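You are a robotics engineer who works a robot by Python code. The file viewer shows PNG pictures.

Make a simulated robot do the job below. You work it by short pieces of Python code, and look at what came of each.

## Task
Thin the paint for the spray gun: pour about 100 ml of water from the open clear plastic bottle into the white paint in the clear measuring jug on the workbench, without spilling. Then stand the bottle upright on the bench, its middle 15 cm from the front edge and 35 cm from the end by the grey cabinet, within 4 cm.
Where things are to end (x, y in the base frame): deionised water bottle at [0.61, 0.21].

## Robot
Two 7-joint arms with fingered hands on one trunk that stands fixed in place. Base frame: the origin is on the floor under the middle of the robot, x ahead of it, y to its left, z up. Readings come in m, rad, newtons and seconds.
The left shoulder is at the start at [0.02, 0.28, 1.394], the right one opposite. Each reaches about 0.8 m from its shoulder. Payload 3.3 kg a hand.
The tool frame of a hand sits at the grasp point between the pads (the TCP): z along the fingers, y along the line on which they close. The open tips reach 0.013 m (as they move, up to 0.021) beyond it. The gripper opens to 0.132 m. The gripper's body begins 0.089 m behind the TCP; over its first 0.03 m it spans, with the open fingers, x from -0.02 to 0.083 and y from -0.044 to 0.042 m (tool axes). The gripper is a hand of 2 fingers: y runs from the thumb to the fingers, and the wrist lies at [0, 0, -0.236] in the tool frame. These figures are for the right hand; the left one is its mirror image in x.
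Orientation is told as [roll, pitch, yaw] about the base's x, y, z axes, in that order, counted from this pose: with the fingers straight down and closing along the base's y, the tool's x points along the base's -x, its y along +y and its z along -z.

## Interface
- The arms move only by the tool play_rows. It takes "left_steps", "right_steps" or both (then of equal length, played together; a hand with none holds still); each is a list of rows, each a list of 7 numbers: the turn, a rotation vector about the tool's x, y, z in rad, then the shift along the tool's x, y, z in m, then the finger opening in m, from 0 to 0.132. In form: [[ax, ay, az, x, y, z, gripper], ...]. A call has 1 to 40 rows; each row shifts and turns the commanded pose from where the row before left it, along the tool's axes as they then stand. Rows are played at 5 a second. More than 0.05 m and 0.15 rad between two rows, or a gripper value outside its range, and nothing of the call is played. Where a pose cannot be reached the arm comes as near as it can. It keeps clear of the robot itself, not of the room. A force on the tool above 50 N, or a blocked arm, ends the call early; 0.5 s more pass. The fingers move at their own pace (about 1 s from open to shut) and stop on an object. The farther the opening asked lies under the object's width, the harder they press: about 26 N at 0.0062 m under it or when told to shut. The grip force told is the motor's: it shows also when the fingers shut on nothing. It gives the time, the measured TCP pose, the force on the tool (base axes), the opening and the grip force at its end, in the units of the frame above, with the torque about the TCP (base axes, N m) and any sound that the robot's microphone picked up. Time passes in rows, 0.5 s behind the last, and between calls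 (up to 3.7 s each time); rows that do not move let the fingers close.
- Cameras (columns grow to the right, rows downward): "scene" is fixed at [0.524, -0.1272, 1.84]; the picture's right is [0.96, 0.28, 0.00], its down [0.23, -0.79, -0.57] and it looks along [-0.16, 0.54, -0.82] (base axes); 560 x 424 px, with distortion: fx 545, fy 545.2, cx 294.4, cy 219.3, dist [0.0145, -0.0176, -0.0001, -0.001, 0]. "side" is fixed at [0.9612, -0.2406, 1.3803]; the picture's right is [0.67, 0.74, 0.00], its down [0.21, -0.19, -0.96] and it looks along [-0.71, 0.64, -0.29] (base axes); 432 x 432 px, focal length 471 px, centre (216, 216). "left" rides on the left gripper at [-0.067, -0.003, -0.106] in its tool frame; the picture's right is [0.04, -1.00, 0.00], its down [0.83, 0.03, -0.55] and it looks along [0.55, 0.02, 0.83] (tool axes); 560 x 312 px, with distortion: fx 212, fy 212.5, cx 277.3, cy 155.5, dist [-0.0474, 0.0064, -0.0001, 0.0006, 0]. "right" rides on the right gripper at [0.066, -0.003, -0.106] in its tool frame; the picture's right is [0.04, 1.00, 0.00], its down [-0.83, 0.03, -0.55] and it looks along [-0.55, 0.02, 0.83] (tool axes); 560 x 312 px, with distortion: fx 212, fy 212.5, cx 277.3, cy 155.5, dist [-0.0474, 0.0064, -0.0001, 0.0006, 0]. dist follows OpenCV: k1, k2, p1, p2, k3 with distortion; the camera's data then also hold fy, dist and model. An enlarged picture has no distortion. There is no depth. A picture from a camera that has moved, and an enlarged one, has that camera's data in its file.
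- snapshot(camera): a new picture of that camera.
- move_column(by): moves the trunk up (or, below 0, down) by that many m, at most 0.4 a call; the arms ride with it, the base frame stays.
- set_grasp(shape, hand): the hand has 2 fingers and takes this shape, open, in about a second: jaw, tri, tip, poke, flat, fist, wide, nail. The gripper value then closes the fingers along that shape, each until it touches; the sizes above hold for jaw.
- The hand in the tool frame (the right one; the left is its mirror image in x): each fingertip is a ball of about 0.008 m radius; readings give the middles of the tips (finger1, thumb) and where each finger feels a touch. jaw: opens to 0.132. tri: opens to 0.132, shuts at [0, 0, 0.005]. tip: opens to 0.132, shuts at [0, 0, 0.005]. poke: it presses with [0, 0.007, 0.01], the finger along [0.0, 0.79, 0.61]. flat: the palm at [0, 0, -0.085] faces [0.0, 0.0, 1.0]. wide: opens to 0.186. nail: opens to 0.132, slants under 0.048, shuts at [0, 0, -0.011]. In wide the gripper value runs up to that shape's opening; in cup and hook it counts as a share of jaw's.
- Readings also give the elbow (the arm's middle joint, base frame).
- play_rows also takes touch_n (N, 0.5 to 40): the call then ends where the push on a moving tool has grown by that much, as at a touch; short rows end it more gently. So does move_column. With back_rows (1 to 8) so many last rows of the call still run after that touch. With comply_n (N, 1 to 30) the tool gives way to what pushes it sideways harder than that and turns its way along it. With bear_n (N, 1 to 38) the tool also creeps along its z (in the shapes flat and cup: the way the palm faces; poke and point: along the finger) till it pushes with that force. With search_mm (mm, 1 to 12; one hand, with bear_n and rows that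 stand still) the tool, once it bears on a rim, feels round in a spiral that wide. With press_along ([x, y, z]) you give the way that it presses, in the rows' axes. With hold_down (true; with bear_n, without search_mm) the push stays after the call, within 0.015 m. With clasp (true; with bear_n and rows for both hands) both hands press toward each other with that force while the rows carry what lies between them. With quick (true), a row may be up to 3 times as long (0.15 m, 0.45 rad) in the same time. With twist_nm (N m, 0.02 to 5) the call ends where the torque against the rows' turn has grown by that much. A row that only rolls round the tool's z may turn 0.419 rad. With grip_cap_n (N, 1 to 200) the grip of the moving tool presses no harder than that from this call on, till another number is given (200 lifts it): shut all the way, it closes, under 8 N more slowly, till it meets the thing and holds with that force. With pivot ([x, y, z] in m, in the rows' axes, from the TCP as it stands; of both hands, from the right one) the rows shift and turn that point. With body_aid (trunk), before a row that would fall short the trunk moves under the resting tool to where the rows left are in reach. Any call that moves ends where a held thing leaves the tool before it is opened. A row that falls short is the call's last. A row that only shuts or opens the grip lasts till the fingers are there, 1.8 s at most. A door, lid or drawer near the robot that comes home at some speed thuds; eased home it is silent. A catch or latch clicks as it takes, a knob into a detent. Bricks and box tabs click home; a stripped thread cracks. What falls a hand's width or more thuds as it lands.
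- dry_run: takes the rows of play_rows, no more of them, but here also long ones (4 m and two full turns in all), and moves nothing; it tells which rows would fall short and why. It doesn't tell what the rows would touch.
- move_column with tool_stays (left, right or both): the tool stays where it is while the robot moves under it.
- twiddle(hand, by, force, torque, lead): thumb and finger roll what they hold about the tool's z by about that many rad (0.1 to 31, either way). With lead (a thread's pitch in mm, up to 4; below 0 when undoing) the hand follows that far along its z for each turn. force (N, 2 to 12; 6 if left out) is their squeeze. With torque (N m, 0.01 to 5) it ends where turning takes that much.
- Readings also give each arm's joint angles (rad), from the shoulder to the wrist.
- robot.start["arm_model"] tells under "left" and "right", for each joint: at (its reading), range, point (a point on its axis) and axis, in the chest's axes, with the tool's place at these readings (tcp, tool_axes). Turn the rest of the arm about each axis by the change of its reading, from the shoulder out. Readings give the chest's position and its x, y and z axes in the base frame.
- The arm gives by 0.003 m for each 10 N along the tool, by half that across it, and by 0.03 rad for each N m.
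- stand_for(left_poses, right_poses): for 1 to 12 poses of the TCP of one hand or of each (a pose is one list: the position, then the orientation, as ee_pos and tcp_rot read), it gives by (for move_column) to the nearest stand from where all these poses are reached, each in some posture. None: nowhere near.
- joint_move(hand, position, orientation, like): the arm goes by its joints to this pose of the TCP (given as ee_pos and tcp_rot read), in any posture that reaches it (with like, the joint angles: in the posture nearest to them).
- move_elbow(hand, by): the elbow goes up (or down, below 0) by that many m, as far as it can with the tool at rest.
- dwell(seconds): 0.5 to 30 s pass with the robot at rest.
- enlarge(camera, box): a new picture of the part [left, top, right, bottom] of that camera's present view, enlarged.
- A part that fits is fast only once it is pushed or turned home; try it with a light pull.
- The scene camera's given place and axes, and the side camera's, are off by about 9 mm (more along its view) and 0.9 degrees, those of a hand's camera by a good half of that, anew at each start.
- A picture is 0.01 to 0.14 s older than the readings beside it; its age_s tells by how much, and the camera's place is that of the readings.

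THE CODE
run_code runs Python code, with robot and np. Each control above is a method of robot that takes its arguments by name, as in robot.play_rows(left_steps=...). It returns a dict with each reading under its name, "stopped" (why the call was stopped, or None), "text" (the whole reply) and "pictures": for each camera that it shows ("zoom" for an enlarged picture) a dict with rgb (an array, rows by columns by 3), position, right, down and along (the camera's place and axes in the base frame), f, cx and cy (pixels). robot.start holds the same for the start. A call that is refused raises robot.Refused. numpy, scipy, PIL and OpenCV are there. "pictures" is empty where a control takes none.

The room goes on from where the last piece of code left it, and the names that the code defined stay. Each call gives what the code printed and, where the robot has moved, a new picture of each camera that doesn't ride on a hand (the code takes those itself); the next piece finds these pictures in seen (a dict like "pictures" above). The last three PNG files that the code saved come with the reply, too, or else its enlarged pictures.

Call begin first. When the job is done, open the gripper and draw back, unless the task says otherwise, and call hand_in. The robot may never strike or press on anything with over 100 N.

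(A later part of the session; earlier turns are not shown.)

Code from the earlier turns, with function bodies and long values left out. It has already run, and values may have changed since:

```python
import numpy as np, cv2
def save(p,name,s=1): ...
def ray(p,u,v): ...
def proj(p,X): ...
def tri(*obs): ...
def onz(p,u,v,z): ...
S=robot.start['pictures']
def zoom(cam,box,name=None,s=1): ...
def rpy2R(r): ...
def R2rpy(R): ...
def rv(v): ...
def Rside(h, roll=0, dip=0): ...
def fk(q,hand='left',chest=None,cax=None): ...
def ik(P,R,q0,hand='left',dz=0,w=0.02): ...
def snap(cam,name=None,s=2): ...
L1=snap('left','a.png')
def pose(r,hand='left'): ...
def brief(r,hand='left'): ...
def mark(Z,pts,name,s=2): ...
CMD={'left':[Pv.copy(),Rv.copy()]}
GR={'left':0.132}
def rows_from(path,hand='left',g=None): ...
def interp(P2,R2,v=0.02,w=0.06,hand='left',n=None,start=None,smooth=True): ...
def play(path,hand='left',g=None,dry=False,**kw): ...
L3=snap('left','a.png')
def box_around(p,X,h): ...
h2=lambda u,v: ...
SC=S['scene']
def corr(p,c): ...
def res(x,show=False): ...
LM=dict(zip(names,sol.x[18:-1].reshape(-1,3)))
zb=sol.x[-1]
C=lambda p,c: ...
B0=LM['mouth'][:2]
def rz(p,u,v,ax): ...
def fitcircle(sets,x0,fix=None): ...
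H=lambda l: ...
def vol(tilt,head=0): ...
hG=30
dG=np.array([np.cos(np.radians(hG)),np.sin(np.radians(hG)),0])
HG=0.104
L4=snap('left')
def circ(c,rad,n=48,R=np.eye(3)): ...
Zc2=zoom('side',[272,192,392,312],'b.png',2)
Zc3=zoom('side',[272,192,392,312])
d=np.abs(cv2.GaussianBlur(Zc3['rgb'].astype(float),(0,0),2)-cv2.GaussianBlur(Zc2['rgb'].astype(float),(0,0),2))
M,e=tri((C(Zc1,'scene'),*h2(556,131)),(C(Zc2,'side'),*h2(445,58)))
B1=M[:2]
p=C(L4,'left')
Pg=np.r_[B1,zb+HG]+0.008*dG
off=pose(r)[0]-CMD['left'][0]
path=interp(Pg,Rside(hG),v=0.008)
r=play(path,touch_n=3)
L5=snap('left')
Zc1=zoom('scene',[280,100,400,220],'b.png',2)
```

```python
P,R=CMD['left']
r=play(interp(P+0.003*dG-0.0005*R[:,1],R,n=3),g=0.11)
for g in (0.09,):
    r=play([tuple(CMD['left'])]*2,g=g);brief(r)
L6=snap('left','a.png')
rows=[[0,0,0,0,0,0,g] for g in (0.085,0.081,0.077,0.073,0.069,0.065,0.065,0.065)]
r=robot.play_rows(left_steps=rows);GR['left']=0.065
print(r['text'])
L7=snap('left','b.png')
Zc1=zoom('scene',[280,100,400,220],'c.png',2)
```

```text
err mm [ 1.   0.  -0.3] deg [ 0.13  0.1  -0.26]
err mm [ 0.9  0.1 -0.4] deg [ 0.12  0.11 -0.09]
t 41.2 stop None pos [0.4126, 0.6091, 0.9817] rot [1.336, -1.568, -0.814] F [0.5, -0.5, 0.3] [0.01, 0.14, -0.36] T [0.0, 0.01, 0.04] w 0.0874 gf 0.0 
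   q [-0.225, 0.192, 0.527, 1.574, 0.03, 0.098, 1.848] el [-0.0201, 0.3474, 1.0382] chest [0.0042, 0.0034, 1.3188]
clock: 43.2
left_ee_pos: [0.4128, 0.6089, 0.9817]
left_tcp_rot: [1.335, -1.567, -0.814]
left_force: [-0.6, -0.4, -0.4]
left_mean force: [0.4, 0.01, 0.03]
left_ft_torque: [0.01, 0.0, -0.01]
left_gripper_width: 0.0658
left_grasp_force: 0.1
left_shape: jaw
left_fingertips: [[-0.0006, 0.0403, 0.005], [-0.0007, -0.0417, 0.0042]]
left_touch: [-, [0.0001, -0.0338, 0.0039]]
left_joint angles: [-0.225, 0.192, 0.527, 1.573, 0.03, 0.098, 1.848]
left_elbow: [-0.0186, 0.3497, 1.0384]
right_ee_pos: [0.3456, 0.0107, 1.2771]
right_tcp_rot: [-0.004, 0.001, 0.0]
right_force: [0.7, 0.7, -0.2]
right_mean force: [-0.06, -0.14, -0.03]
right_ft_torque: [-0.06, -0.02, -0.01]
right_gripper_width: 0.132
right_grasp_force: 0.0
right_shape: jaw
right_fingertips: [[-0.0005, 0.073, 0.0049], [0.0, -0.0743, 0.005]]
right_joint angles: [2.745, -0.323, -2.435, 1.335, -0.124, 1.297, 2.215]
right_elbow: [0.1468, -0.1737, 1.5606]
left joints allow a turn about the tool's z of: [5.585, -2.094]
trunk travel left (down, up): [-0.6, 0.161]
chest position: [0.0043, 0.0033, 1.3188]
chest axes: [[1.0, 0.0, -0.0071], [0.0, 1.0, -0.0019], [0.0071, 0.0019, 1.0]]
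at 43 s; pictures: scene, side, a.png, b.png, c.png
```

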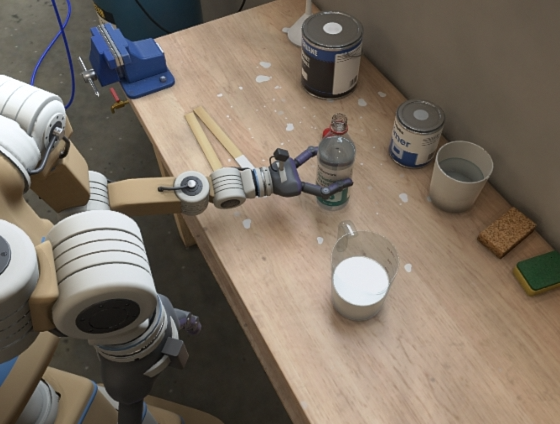

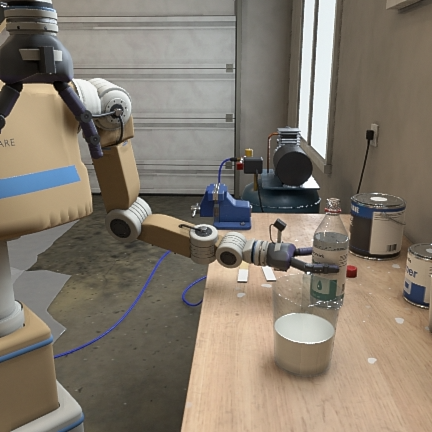

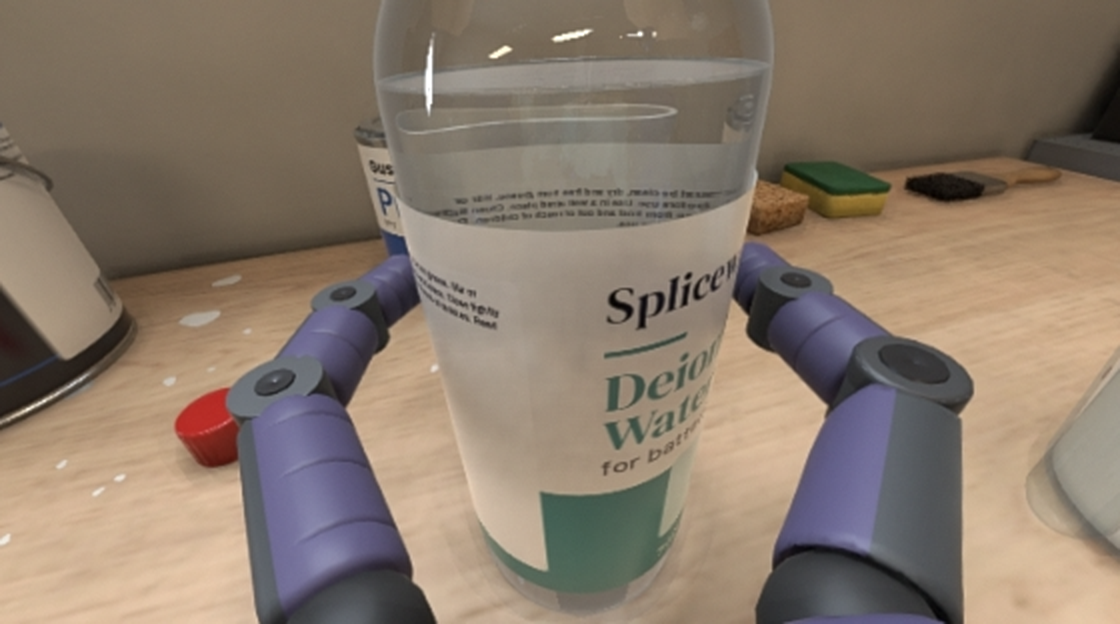

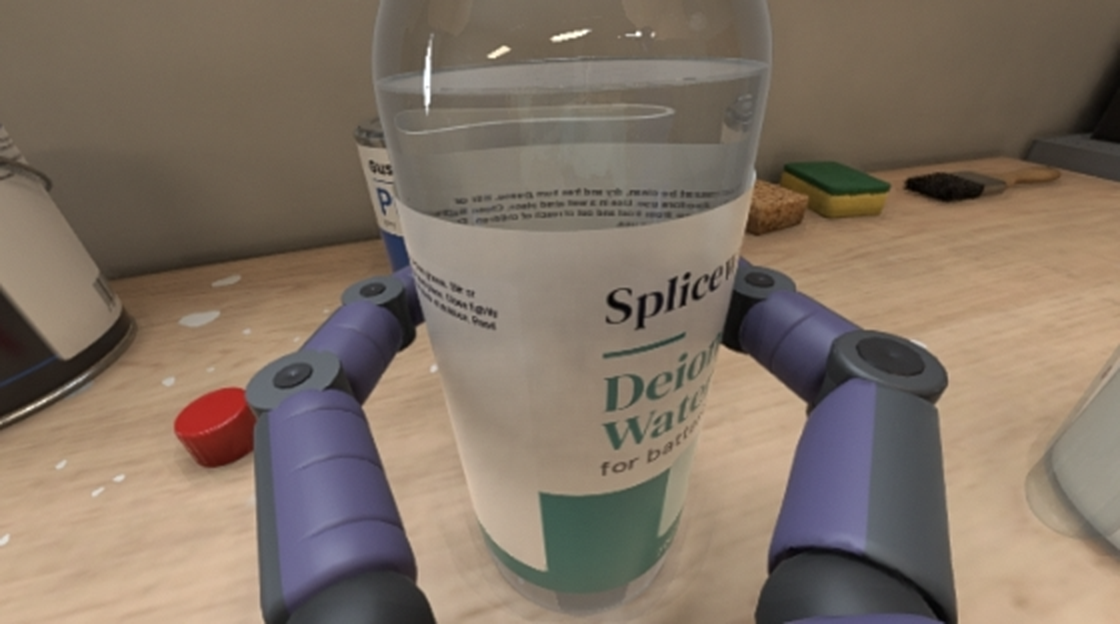

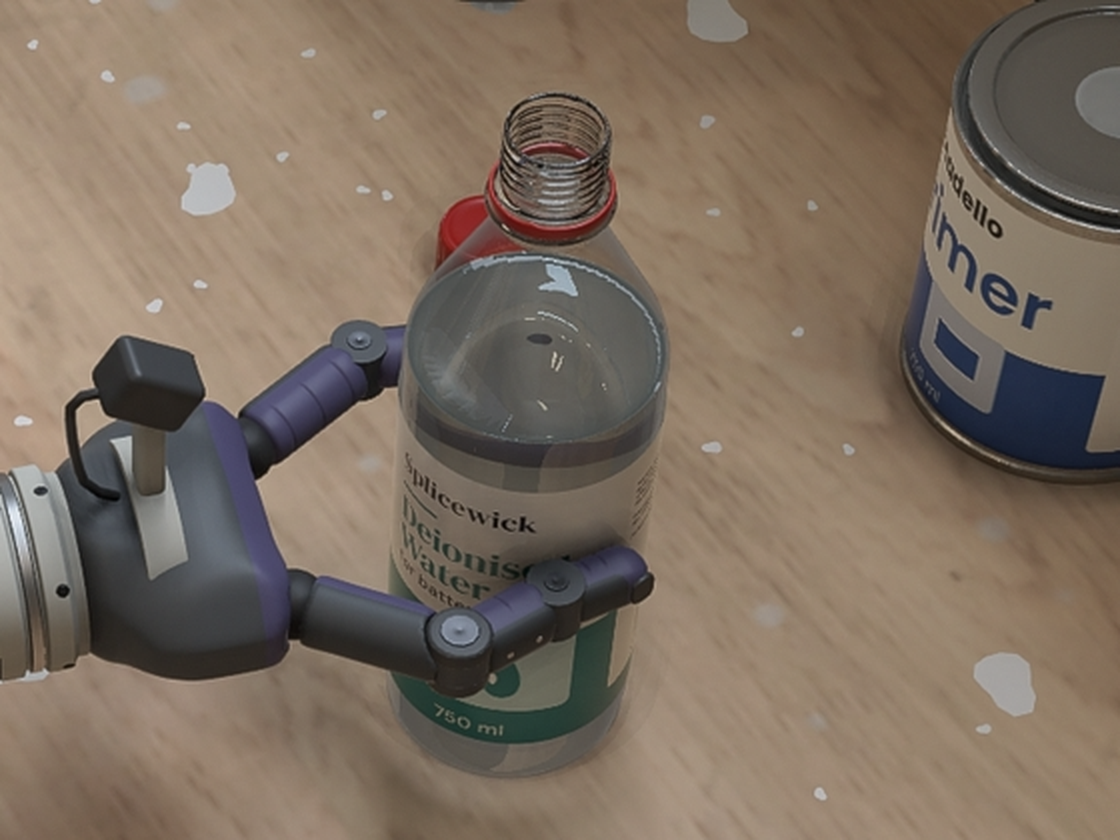

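```python
r=play([tuple(CMD['left'])]*3,g=0.11)
P,R=CMD['left']
r=play(interp(P+0.029*dG,R,v=0.003),touch_n=2);brief(r);print(r.get('left_touch'))
L8=snap('left','a.png')
Zc1=zoom('scene',[280,100,400,220],'b.png',2)
Zc2=zoom('side',[272,192,392,312],'c.png',2)
```

```text
err mm [ 0.9  0.1 -0.4] deg [ 0.07  0.07 -0.15]
err mm [ 0.1  0.1 -0.2] deg [ 0.12  0.11 -0.26]
t 47.8 stop None pos [0.437, 0.6236, 0.9819] rot [1.361, -1.568, -0.842] F [0.4, -0.1, 0.1] None T [0.0, 0.03, -0.02] w 0.1103 gf 0.1 
   q [-0.14, 0.236, 0.518, 1.475, 0.021, 0.103, 1.845] el [0.0012, 0.3617, 1.0377] chest [0.0044, 0.0035, 1.3188]
None
at 48 s; pictures: scene, side, a.png, b.png, c.png
```

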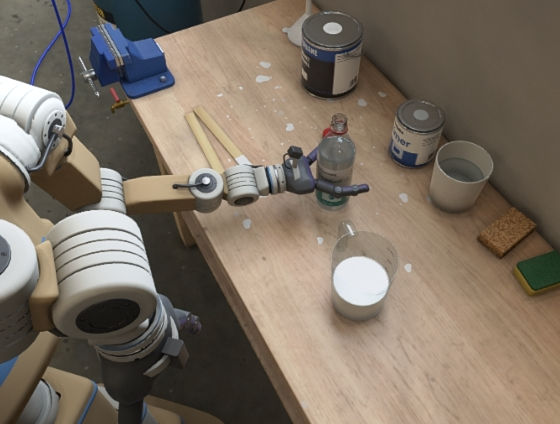

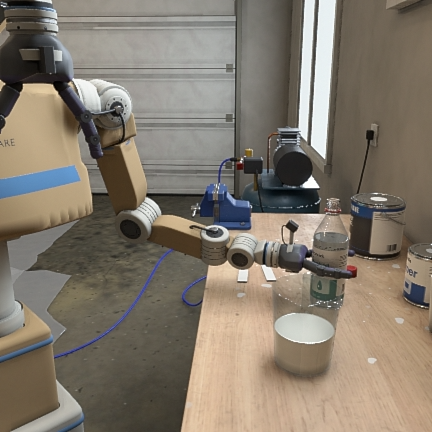

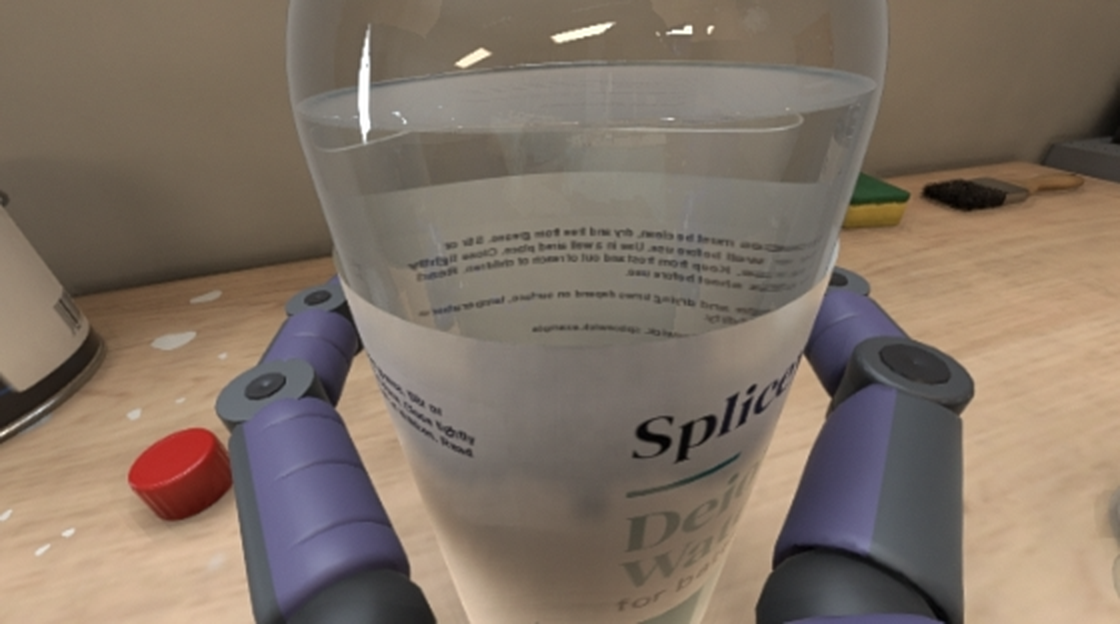

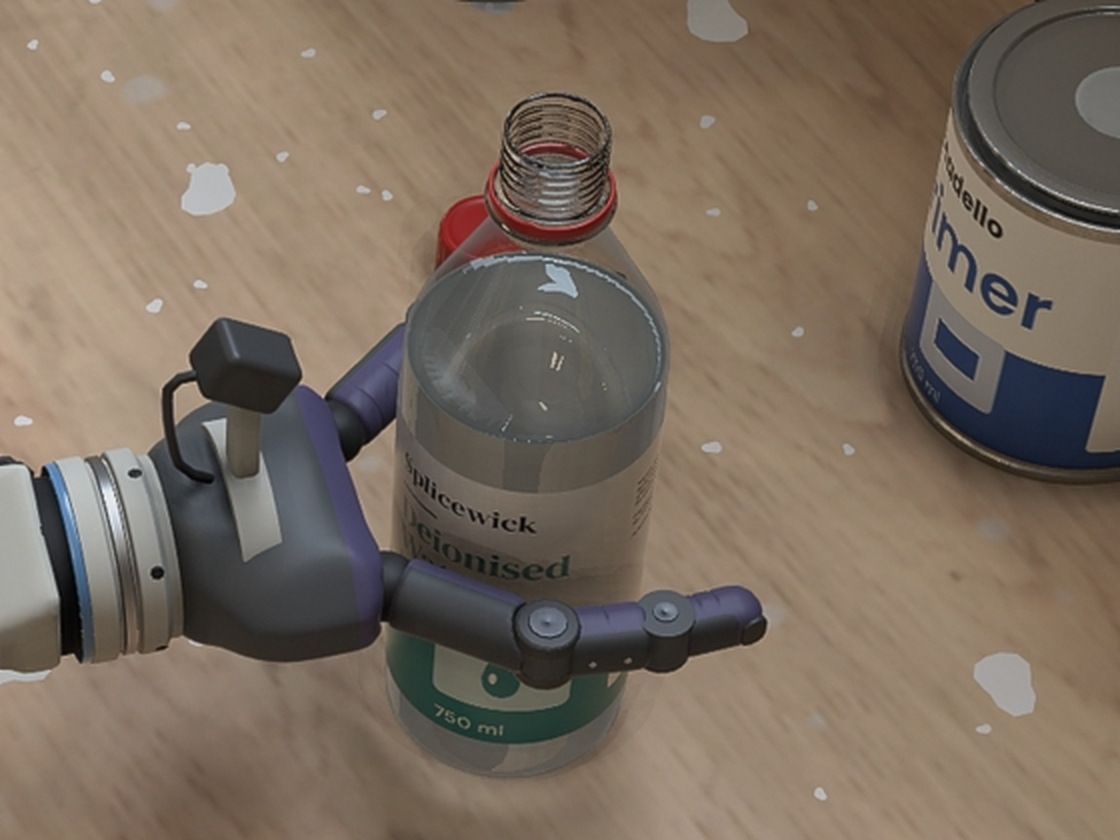

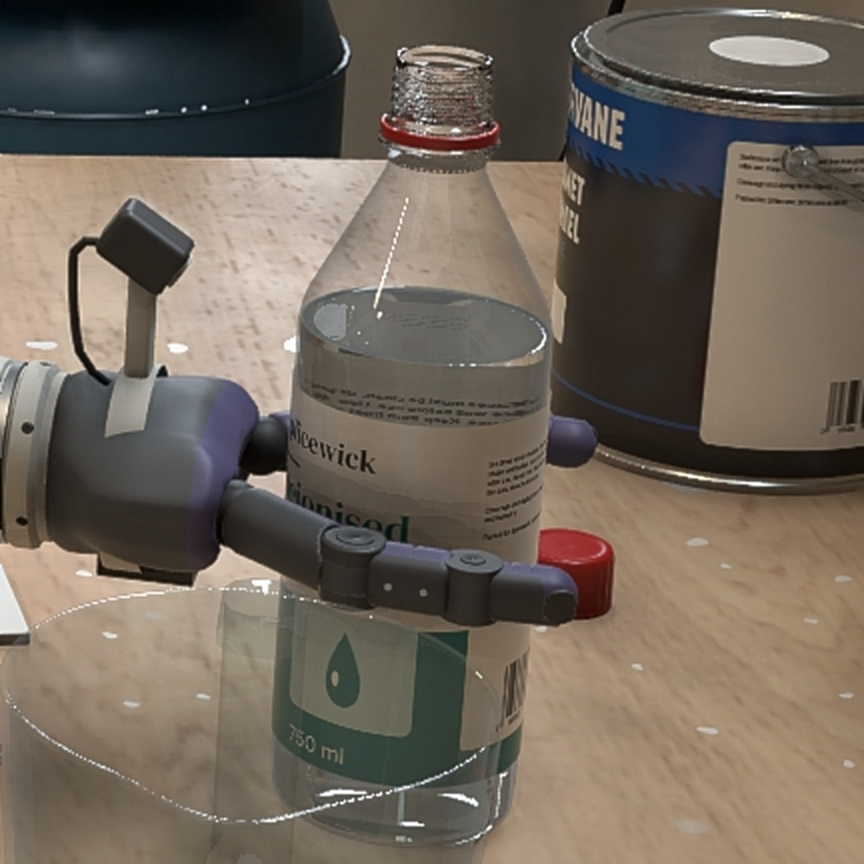

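```python
P,R=CMD['left']
r=play(interp(P+0.006*dG,R,n=6),touch_n=2);brief(r)
def grip(gs,**kw):
    r=robot.play_rows(left_steps=[[0,0,0,0,0,0,float(g)] for g in gs],**kw);GR['left']=float(gs[-1])
    print('g',gs[-1],'w',r['left_gripper_width'],'gf',r['left_grasp_force'],'touch',r.get('left_touch'),'F',r.get('left_mean force'),'T',r['left_ft_torque'],r['left_fingertips'],r['stopped'])
    return r
r=grip([0.09,0.075,0.065,0.065,0.065])
for g in np.arange(0.059,0.01,-0.006):
    r=grip([g+0.003,g,g,g])
    if r['left_grasp_force']>1: break
L8=snap('left','a.png')
Zc1=zoom('scene',[280,100,400,220],'b.png',2)
Zc2=zoom('side',[272,192,392,312],'c.png',2)
```

```text
err mm [-0.1 -0.1  0.9] deg [ 0.18  0.13 -0.15]
t 49.2 stop None pos [0.442, 0.6264, 0.983] rot [1.477, -1.567, -0.956] F [0.0, 0.7, 0.6] None T [-0.02, 0.05, 0.03] w 0.1103 gf 0.2 
   q [-0.119, 0.246, 0.517, 1.449, 0.017, 0.106, 1.843] el [0.0123, 0.3669, 1.0406] chest [0.0044, 0.0035, 1.3188]
g 0.065 w 0.0644 gf 0.0 touch None F [-0.02, -0.1, 0.1] T [0.01, 0.01, 0.01] [[-0.0002, 0.0395, 0.005], [0.0004, -0.0408, 0.0052]] None
g 0.059 w 0.0584 gf 0.1 touch None F [0.09, -0.19, 0.37] T [0.02, -0.01, -0.02] [[0.0004, 0.0373, 0.0049], [0.0002, -0.0385, 0.0055]] None
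g 0.053 w 0.0529 gf 0.1 touch None F [0.13, 0.0, 0.16] T [0.02, 0.01, -0.01] [[0.0001, 0.0332, 0.0049], [0.0, -0.0349, 0.0045]] None
g 0.047 w 0.0475 gf 0.0 touch None F [-0.07, 0.03, -0.05] T [0.01, 0.02, -0.03] [[0.0003, 0.0335, 0.0057], [-0.0003, -0.0328, 0.0048]] None
g 0.041 w 0.0419 gf 0.1 touch [[-0.0003, 0.0342, -0.0601], None] F [-0.27, 0.01, 0.18] T [-0.03, 0.03, 0.01] [[0.0005, 0.0267, 0.0033], [0.0003, -0.0283, 0.0034]] None
g 0.035 w 0.0349 gf 0.8 touch [[-0.0003, 0.0343, -0.0603], [0.0005, -0.034, -0.0284]] F [-0.09, -0.31, 0.09] T [-0.02, 0.0, 0.01] [[0.0006, 0.025, 0.0054], [0.0, -0.0261, 0.004]] None
g 0.029000000000000005 w 0.0308 gf 7.7 touch [[0.0006, 0.033, -0.0595], [0.0001, -0.0327, -0.0295]] F [0.03, -0.05, -0.06] T [0.0, 0.02, 0.01] [[0.0007, 0.017, 0.0028], [0.0003, -0.0222, 0.0027]] None
at 60 s; pictures: scene, side, a.png, b.png, c.png
```

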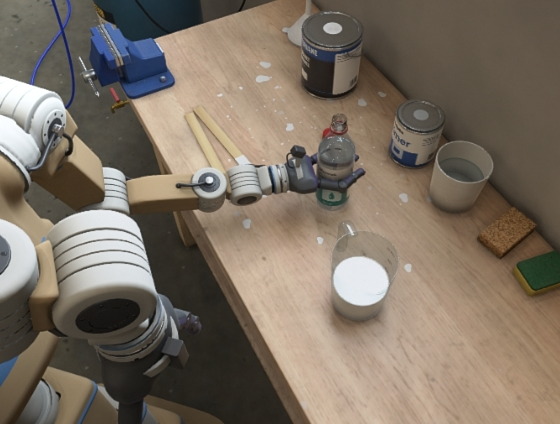

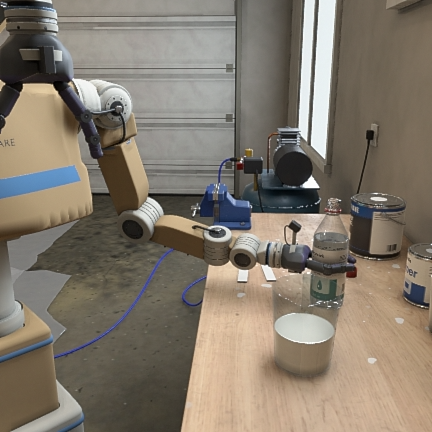

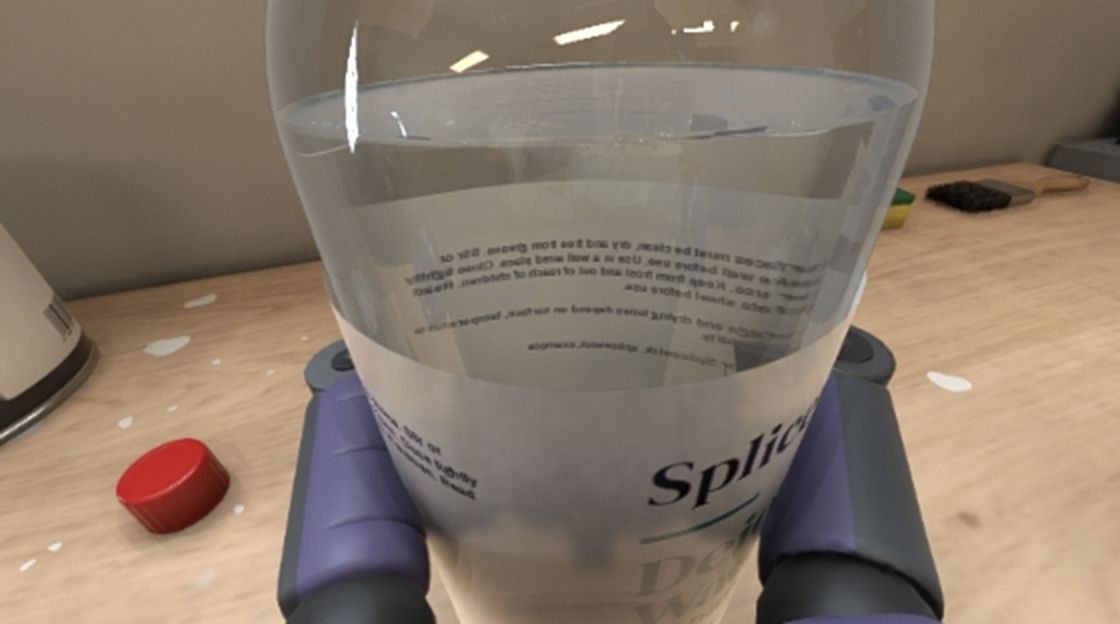

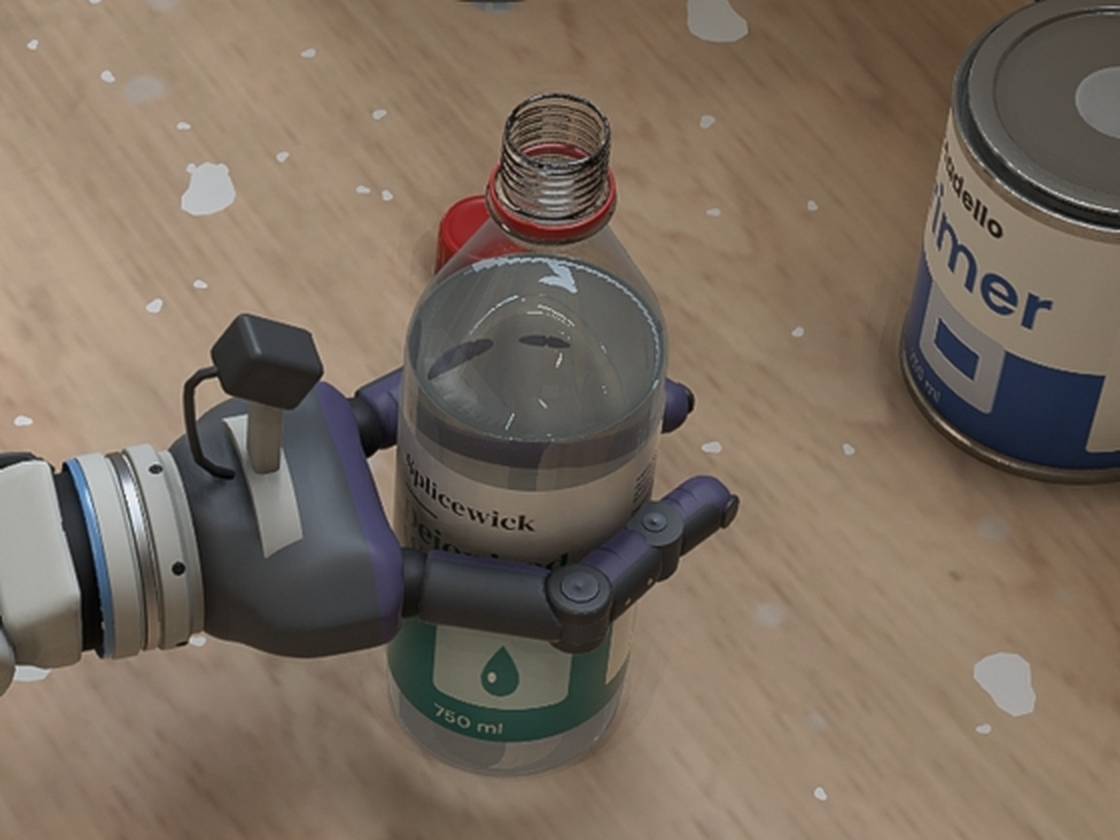

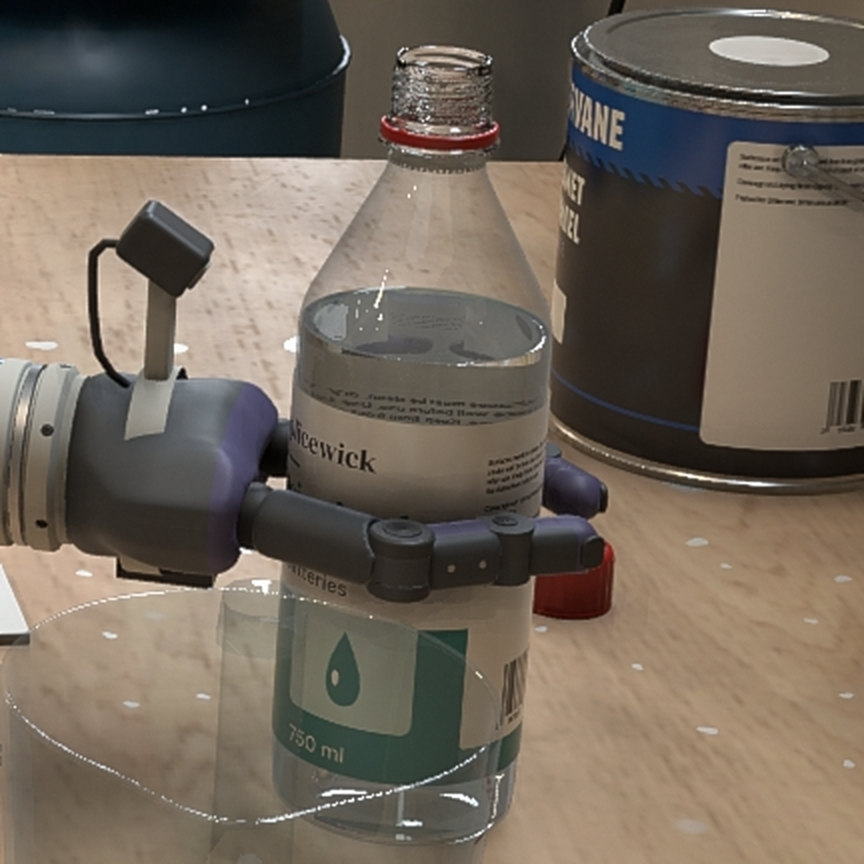

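```python
r=grip([0.025,0.022,0.022,0.022,0.022])
r=grip([0.015,0.010,0.010,0.010,0.010])
rg=r
Zc2=zoom('side',[272,192,392,312],'a.png',2)
P,R=CMD['left']
r=play(interp(P+[0,0,0.025],R,n=10));brief(r);print(r.get('left_touch'))
r=robot.dwell(seconds=10);brief(r);print(r.get('left_touch'))
Zc1=zoom('scene',[280,90,400,210],'b.png',2)
Zc2=zoom('side',[272,182,392,302],'c.png',2)
```

```text
g 0.022 w 0.0299 gf 25.9 touch [[-0.0002, 0.0322, -0.0601], [-0.0001, -0.0312, -0.03]] F [0.59, 0.6, -0.07] T [-0.02, -0.02, 0.03] [[0.0001, 0.0102, -0.001], [0.0002, -0.0169, 0.0003]] None
g 0.01 w 0.0299 gf 26.1 touch [[-0.0007, 0.032, -0.0613], [-0.0002, -0.0313, -0.0295]] F [0.28, 0.33, 0.09] T [-0.03, -0.03, 0.03] [[0.0001, 0.0102, -0.001], [0.0002, -0.0169, 0.0003]] None
err mm [-0.4  0.6  0. ] deg [ 0.28  0.27 -0.09]
t 64.3 stop None pos [0.4417, 0.6271, 1.0071] rot [1.327, -1.564, -0.805] F [0.8, -1.3, -5.7] None T [0.15, -0.3, 0.01] w 0.0296 gf 26.5 
   q [-0.138, 0.251, 0.532, 1.56, 0.007, 0.009, 1.85] el [0.0054, 0.3651, 1.0399] chest [0.0038, 0.0032, 1.3181]
[[0.0004, 0.0314, -0.0598], [-0.0004, -0.031, -0.0291]]
t 74.3 stop None pos [0.4413, 0.6274, 1.0066] rot [1.219, -1.564, -0.699] F [-0.8, -0.3, -6.6] [0.02, 0.03, -6.7] T [0.14, -0.26, 0.01] w 0.0294 gf 25.7 
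   q [-0.14, 0.251, 0.532, 1.56, 0.007, 0.009, 1.852] el [0.0054, 0.3651, 1.0399] chest [0.0038, 0.0032, 1.3181]
[[-0.0002, 0.0323, -0.0597], [0.0004, -0.0301, -0.0284]]
at 74 s; pictures: scene, side, a.png, b.png, c.png
```

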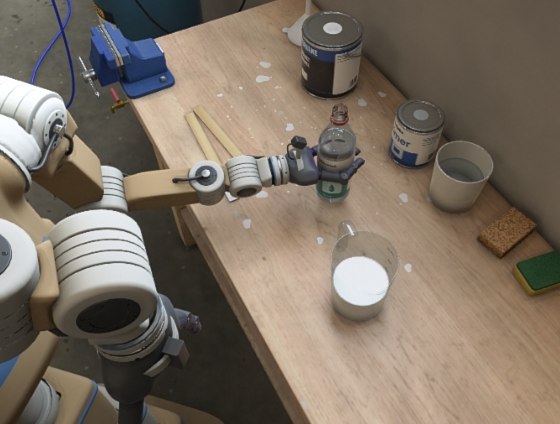

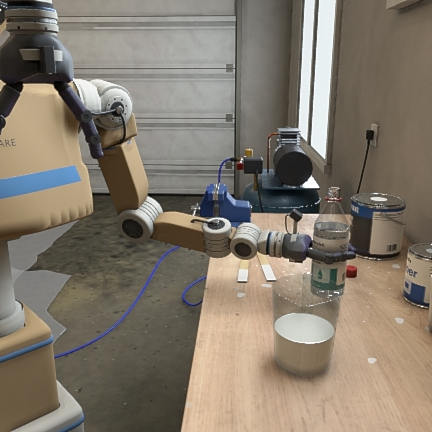

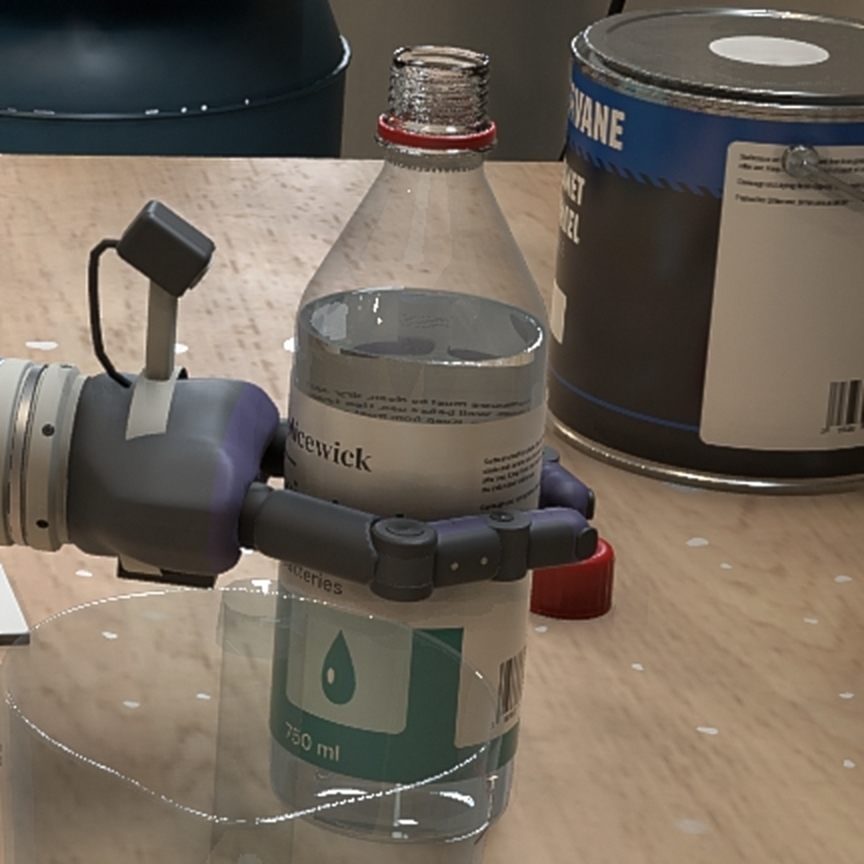

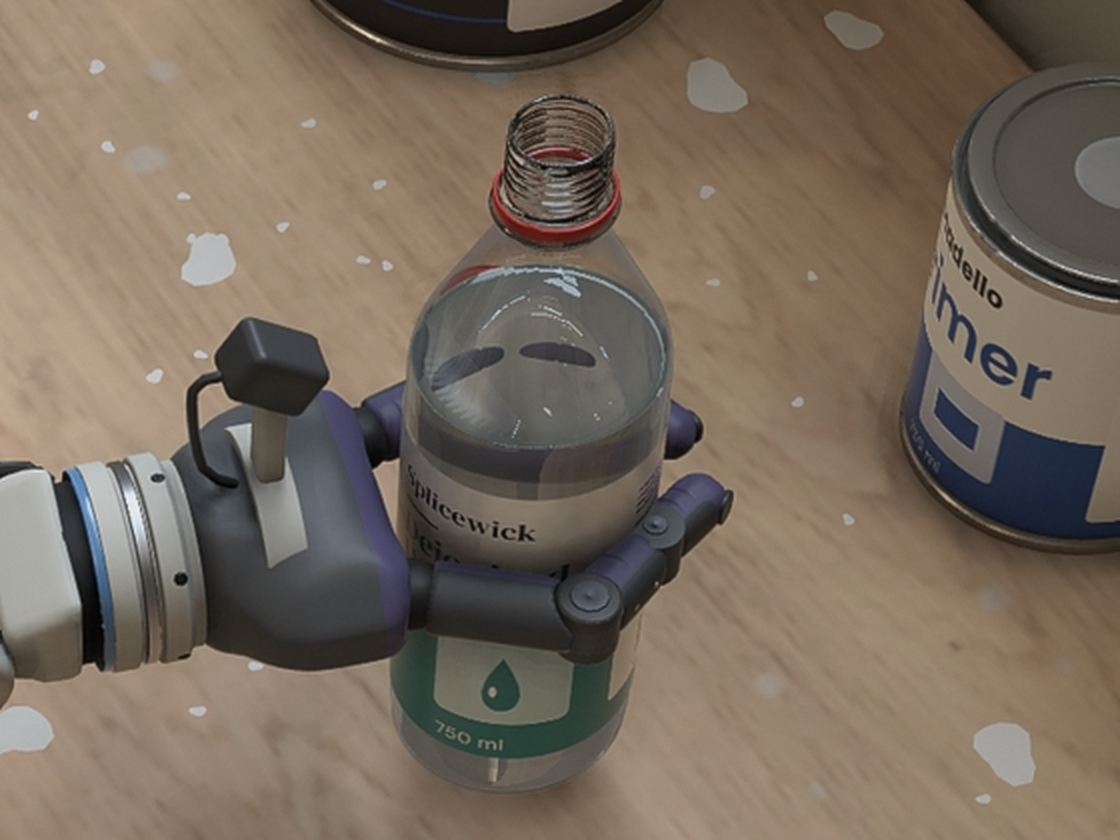

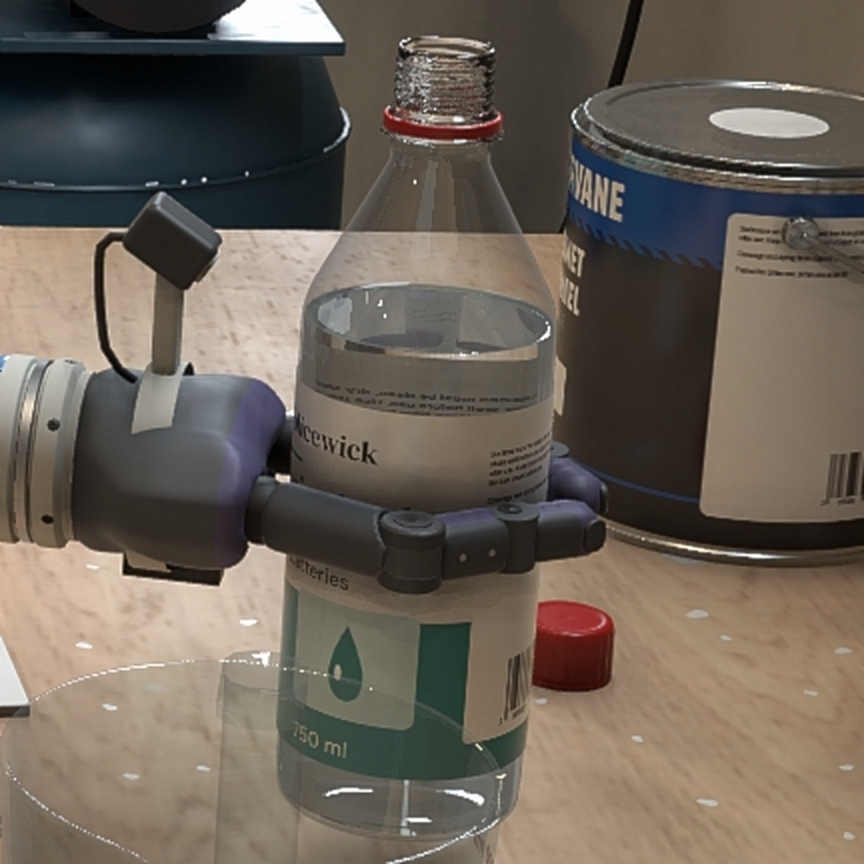

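```python
M,e=tri((C(Zc1,'scene'),*h2(560,132)),(C(Zc2,'side'),*h2(447,47)))
P,R=pose(r);mt=R.T@(M-P);print('mouth in tool',mt,e)
print('at grasp',pose(rg)[1].T@(np.r_[B1,1.122]-pose(rg)[0]))
cup,e=tri((C(SC,'scene'),*h2(930,323)),(C(L1,'left'),*h2(527,370)),(C(L3,'left'),*h2(633,218)));print('cup',cup,e,LM['tin'])
r=robot.dwell(seconds=30);brief(r);W0=np.array(r['left_mean force'])
Lref=snap('left')
J=np.array([0.5075,0.3802]);ZR=1.0245
lip_t=mt+np.array([0,-0.0135,0])
def at_lip(L,h,t):
    R=Rside(h,t);return (np.array(L)-R@lip_t,R)
def cloud(P,R):
    pts=[]
    for z,rad in [(z,np.interp(z,[0,.16,.17,.18,.196,.21,.215,.222,.225,.244],[.038,.038,.036,.0305,.0225,.015,.018,.018,.015,.015])) for z in np.linspace(0,.244,50)]:
        a=np.linspace(0,2*np.pi,32,endpoint=False)
        pts.append(np.stack([np.full(32,mt[0]+.244-z),mt[1]+rad*np.cos(a),mt[2]+rad*np.sin(a)],1))
    b=np.concatenate(pts)
    g=lambda lo,hi:np.stack(np.meshgrid(*[np.linspace(l,h_,7) for l,h_ in zip(lo,hi)]),-1).reshape(-1,3)
    hand=np.r_[g([-.012,-.06,-.09],[.012,.06,.01]),g([-.03,-.045,-.14],[.035,.045,-.085]),g([-.085,-.016,-.13],[-.03,.016,-.095]),g([-.05,-.05,-.29],[.05,.05,-.14])]
    return b@R.T+P,hand@R.T+P
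def dcyl(X,c,rad,top):
    dr=np.linalg.norm(X[:,:2]-c,axis=1)-rad;dz=X[:,2]-top
    return np.min(np.where((dr>0)&(dz>0),np.hypot(dr,dz),np.maximum(dr,dz)))
hd=np.array([np.cos(np.radians(123)),np.sin(np.radians(123))])
def clear(P,R):
    out=[]
    for X in cloud(P,R):
        out.append([dcyl(X,J,.060,ZR),min(dcyl(X,J+hd*s,.013,1.02) for s in (.065,.075,.085,.095)),dcyl(X,cup[:2],.06,cup[2]),dcyl(X,LM['tin'][:2],.056,1.01),X[:,2].min()-zb])
    return (np.array(out)*1000).round().astype(int).tolist()
for h in (0,-10):
  for t in (60,70,76,82):
    u=np.array([-np.sin(np.radians(h)),np.cos(np.radians(h))])
    print(h,t,clear(*at_lip([*(J+0.018*u),ZR+0.035],h,t)),at_lip([*(J+0.018*u),ZR+0.035],h,t)[0])
```

```text
mouth in tool [-0.1408 -0.0006 -0.0472] [0.0004, 0.0004]
at grasp [-0.1391  0.0008 -0.0461]
cup [0.6562 0.6853 0.9923] [0.0013, 0.0009, 0.0004] [0.5499 0.792  0.9986]
t 104.3 stop None pos [0.4413, 0.6274, 1.0066] rot [1.225, -1.563, -0.703] F [0.0, -0.9, -7.1] [0.03, 0.0, -6.72] T [0.18, -0.27, -0.02] w 0.0291 gf 26.3 
   q [-0.14, 0.251, 0.532, 1.56, 0.007, 0.009, 1.852] el [0.0054, 0.3651, 1.0399] chest [0.0038, 0.0032, 1.3181]
0 60 [[-1, 5, 69, 105, 38], [22, -3, 104, 171, 55]] [0.5547 0.5272 1.0014]
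0 70 [[7, 12, 63, 95, 75], [28, 10, 110, 173, 82]] [0.5547 0.5353 1.0246]
0 76 [[13, 17, 63, 96, 99], [33, 18, 110, 178, 100]] [0.5547 0.5382 1.0392]
0 82 [[18, 23, 70, 98, 123], [37, 27, 109, 180, 115]] [0.5547 0.5396 1.0539]
-10 60 [[-1, 18, 41, 104, 38], [22, 1, 100, 152, 55]] [0.5795 0.5168 1.0014]
-10 70 [[7, 25, 31, 95, 75], [28, 13, 108, 154, 82]] [0.5809 0.5248 1.0246]
-10 76 [[13, 29, 33, 97, 99], [33, 21, 108, 159, 100]] [0.5814 0.5276 1.0392]
-10 82 [[18, 34, 41, 99, 123], [37, 29, 107, 161, 115]] [0.5816 0.529  1.0539]
at 104 s; pictures: scene, side
```

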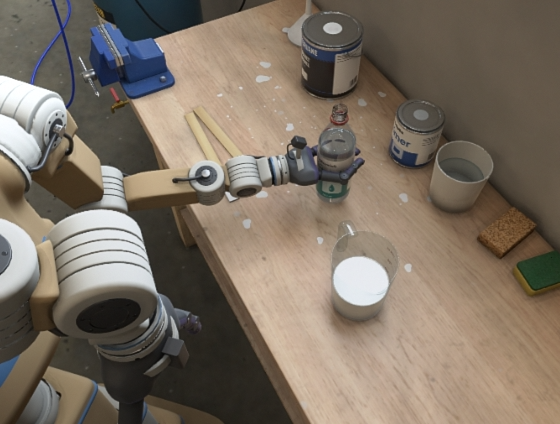

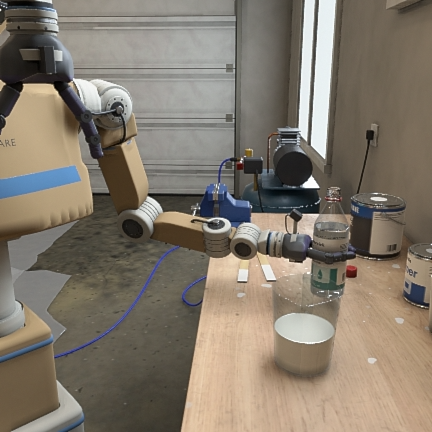

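```python
def minclear(path):
    return np.min(np.array([clear(P,R) for P,R in path[::2]+path[-1:]]),0).tolist()
Ps=np.array([0.5547,0.555,1.045])
path=interp(Ps,Rside(0),n=28)
print(minclear(path),play(path,dry=True))
path2=interp(np.array([0.5547,0.545,1.045]),Rside(0,40),n=25,start=path[-1]);print(minclear(path2))
if min(map(min,minclear(path)))>15 and min(map(min,minclear(path2)))>15:
    r=play(path);brief(r)
    print(play(path2,dry=True))
    r=play(path2);brief(r)
    r=robot.dwell(seconds=3);brief(r);print(r.get('left_touch'))
def look(r,n1='a.png',n2='b.png',hs=45):
    P,R=pose(r);M=P+R@mt
    Bf=np.stack([R[:,1],R[:,2],R[:,0]],1)
    pts=np.r_[circ(M,.0145,16,Bf),circ(M+R[:,0]*.242,.036,24,Bf)]
    c=M+R[:,0]*0.06-[0,0,0.03]
    Za=zoom('scene',box_around(C(SC,'scene'),c,85));mark(C(Za,'scene'),pts,n1)
    Zb=zoom('side',box_around(C(S['side'],'side'),c,85));mark(C(Zb,'side'),pts,n2)
    return Za,Zb
Za,Zb=look(r)
```

```text
[[76, 56, 100, 141, 26], [56, 26, 69, 96, 79]] every row is in reach
left fingertips at the last pose, as now bent (base frame): [[0.555, 0.566, 1.045], [0.555, 0.539, 1.045]]
[[55, 47, 70, 101, 57], [50, 19, 69, 123, 96]]
err mm [ 0.  -0.8 -0.4] deg [-0.13  0.24 -0.  ]
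t 110.2 stop None pos [0.5547, 0.5542, 1.0446] rot [-0.497, -1.566, 0.497] F [-0.3, -0.4, -6.2] None T [0.0, -0.32, -0.02] w 0.029 gf 26.0 
   q [0.117, 0.565, 0.358, 1.255, -0.422, 0.194, 2.009] el [0.0783, 0.4454, 1.0883] chest [0.0055, 0.004, 1.3176]
every row is in reach
left fingertips at the last pose, as now bent (base frame): [[0.555, 0.553, 1.052], [0.555, 0.533, 1.035]]
err mm [ 0.2 -0.7 -0.2] deg [-0.13  0.07 -0.09]
t 115.4 stop None pos [0.5549, 0.5443, 1.0448] rot [1.569, -0.875, -1.571] F [0.8, -0.5, -5.7] None T [-0.07, -0.35, -0.01] w 0.029 gf 25.8 
   q [0.059, 0.658, 0.168, 1.318, -0.204, 0.208, 1.478] el [0.0604, 0.4625, 1.0948] chest [0.005, 0.0046, 1.3177]
t 118.4 stop None pos [0.5551, 0.5442, 1.0447] rot [1.569, -0.875, -1.572] F [-0.2, -0.7, -6.5] [-0.11, 0.0, -6.67] T [-0.06, -0.34, 0.01] w 0.029 gf 26.2 
   q [0.061, 0.658, 0.166, 1.316, -0.204, 0.209, 1.478] el [0.0614, 0.4632, 1.091] chest [0.005, 0.0046, 1.3177]
[[0.0003, 0.0321, -0.0613], [-0.0004, -0.0299, -0.0279]]
at 118 s; pictures: scene, side, a.png, b.png
```

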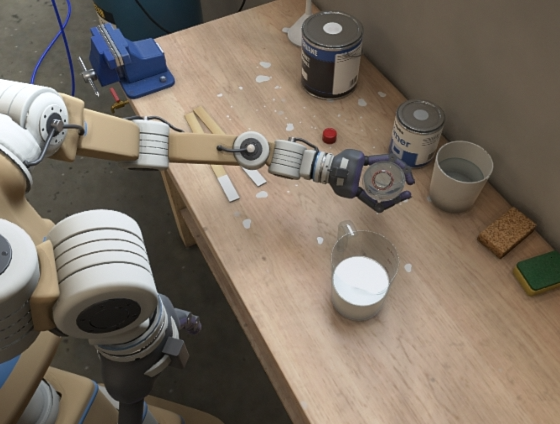

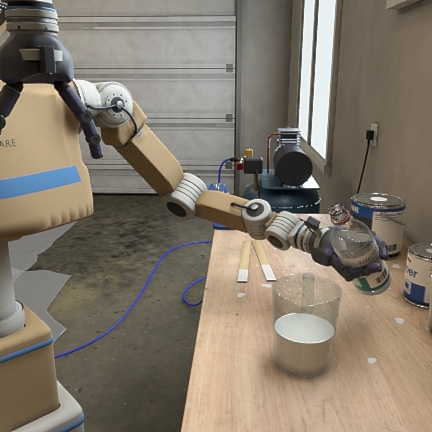

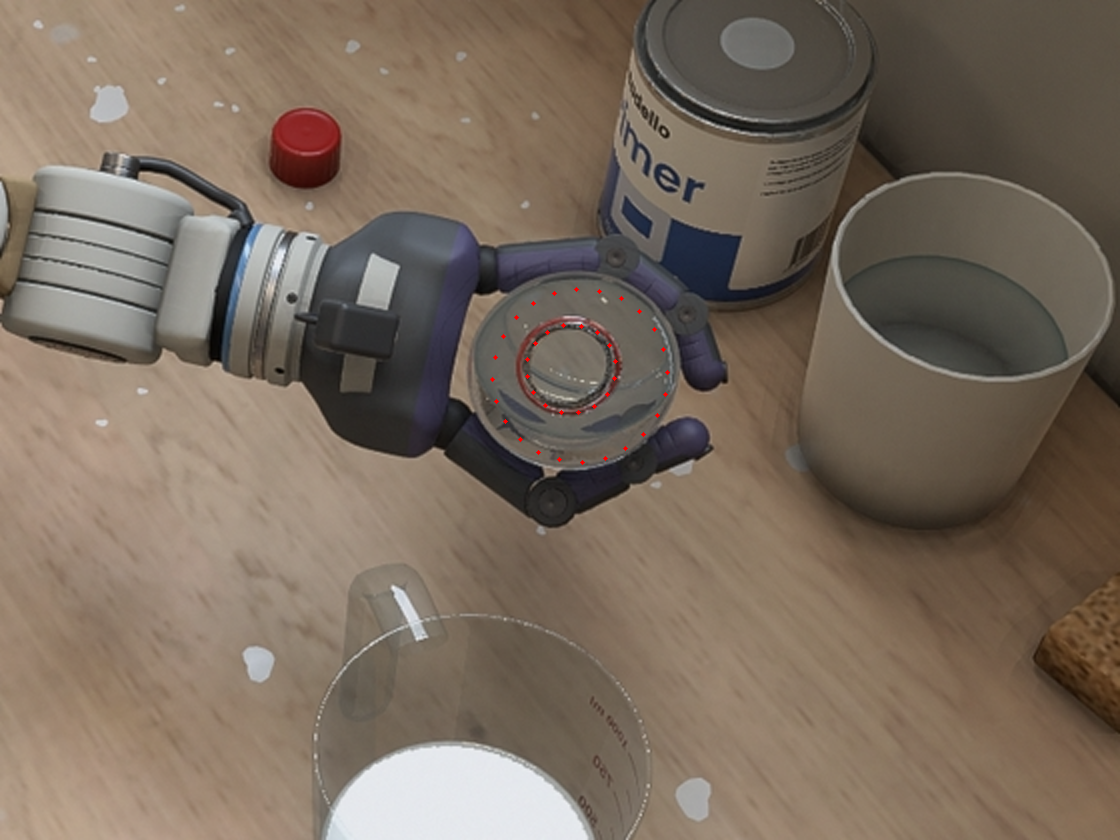

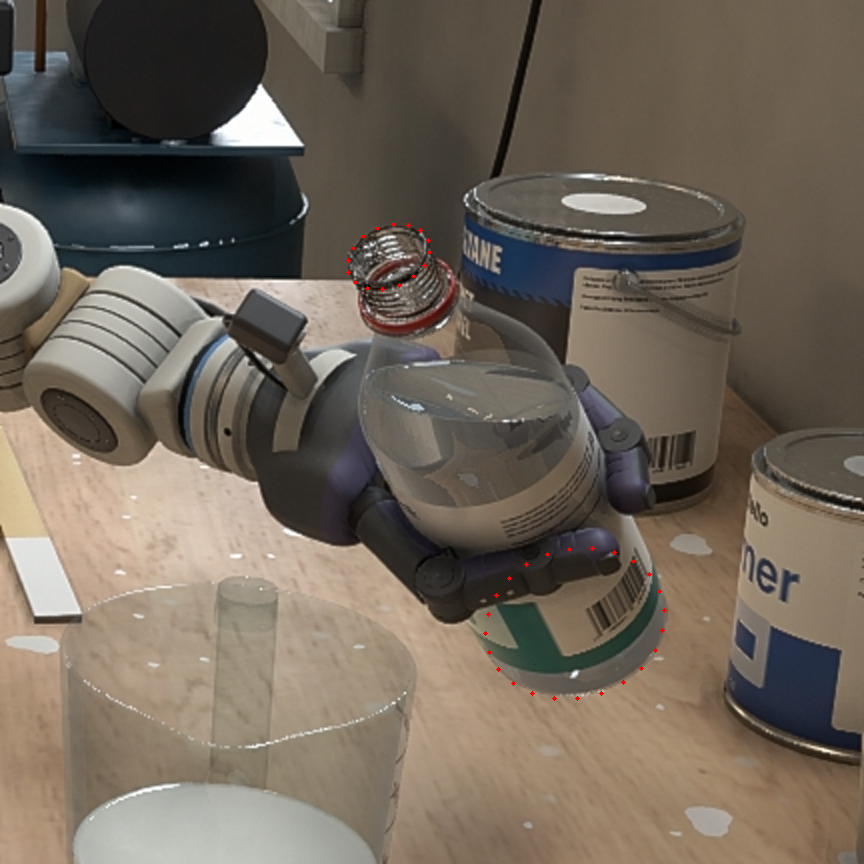

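```python
def lippose(t):
    zh=np.interp(t,[55,60,66,70,76,85],[0.075,0.062,0.052,0.045,0.038,0.036])
    dy=np.interp(t,[55,60,66,70,76],[0.035,0.028,0.021,0.018,0.018])
    return at_lip([J[0],J[1]+dy,ZR+zh],0,t)
path=interp(*lippose(66),n=30)
print(minclear(path),play(path,dry=True))
if min(map(min,minclear(path)))>12:
    r=play(path);brief(r)
    r=robot.dwell(seconds=20);brief(r);W1=np.array(r['left_mean force'])
def level(name=None):
    Z=zoom('side',[250,268,362,380],name,2);g=Z['rgb'].astype(float)[:,:,2];p=C(Z,'side');out=[]
    for u in range(170,290,10):
        col=cv2.GaussianBlur(g[:,u-1:u+2].mean(1)[:,None],(1,5),1)[:,0]
        d=np.diff(col);v=200+int(np.argmin(d[200:330]));w=-d[v-2:v+3].clip(max=0);vv=(np.arange(v-2,v+3)*w).sum()/w.sum()+.5
        zs=np.linspace(0.93,0.99,121);f=[np.linalg.norm(onz(p,u,vv,z)[:2]-J)-(0.0521+0.064*(z-0.947)) for z in zs]
        out.append(np.interp(0,f,zs))
    return float(np.median(out)),float(np.std(out))
z0,sd=level('c.png');print(z0,sd)
def ml(z): return float(np.pi*(0.0521+0.064*((z+z0)/2-0.947))**2*(z-z0)*1e6)
Za,Zb=look(r)
```

```text
[[16, 18, 63, 94, 63], [38, 17, 104, 152, 88]] every row is in reach
left fingertips at the last pose, as now bent (base frame): [[0.555, 0.54, 1.042], [0.555, 0.529, 1.017]]
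err mm [0.5 0.  0.3] deg [-0.29 -0.01 -0.01]
t 124.6 stop None pos [0.5552, 0.5356, 1.0325] rot [1.571, -0.424, -1.571] F [-0.1, 0.4, -6.9] None T [-0.11, -0.3, -0.03] w 0.0287 gf 25.9 
   q [0.052, 0.693, 0.033, 1.304, -0.065, 0.232, 1.096] el [0.0599, 0.4688, 1.0976] chest [0.005, 0.0046, 1.3177]
t 144.6 stop None pos [0.5552, 0.5357, 1.0324] rot [1.571, -0.424, -1.571] F [-0.6, 0.9, -7.5] [0.02, -0.01, -6.7] T [-0.11, -0.3, 0.01] w 0.0287 gf 26.2 
   q [0.054, 0.693, 0.033, 1.304, -0.065, 0.232, 1.098] el [0.0599, 0.4688, 1.0976] chest [0.005, 0.0046, 1.3177]
0.9468368034040322 6.471302900964691e-05
at 145 s; pictures: scene, side, c.png, a.png, b.png
```

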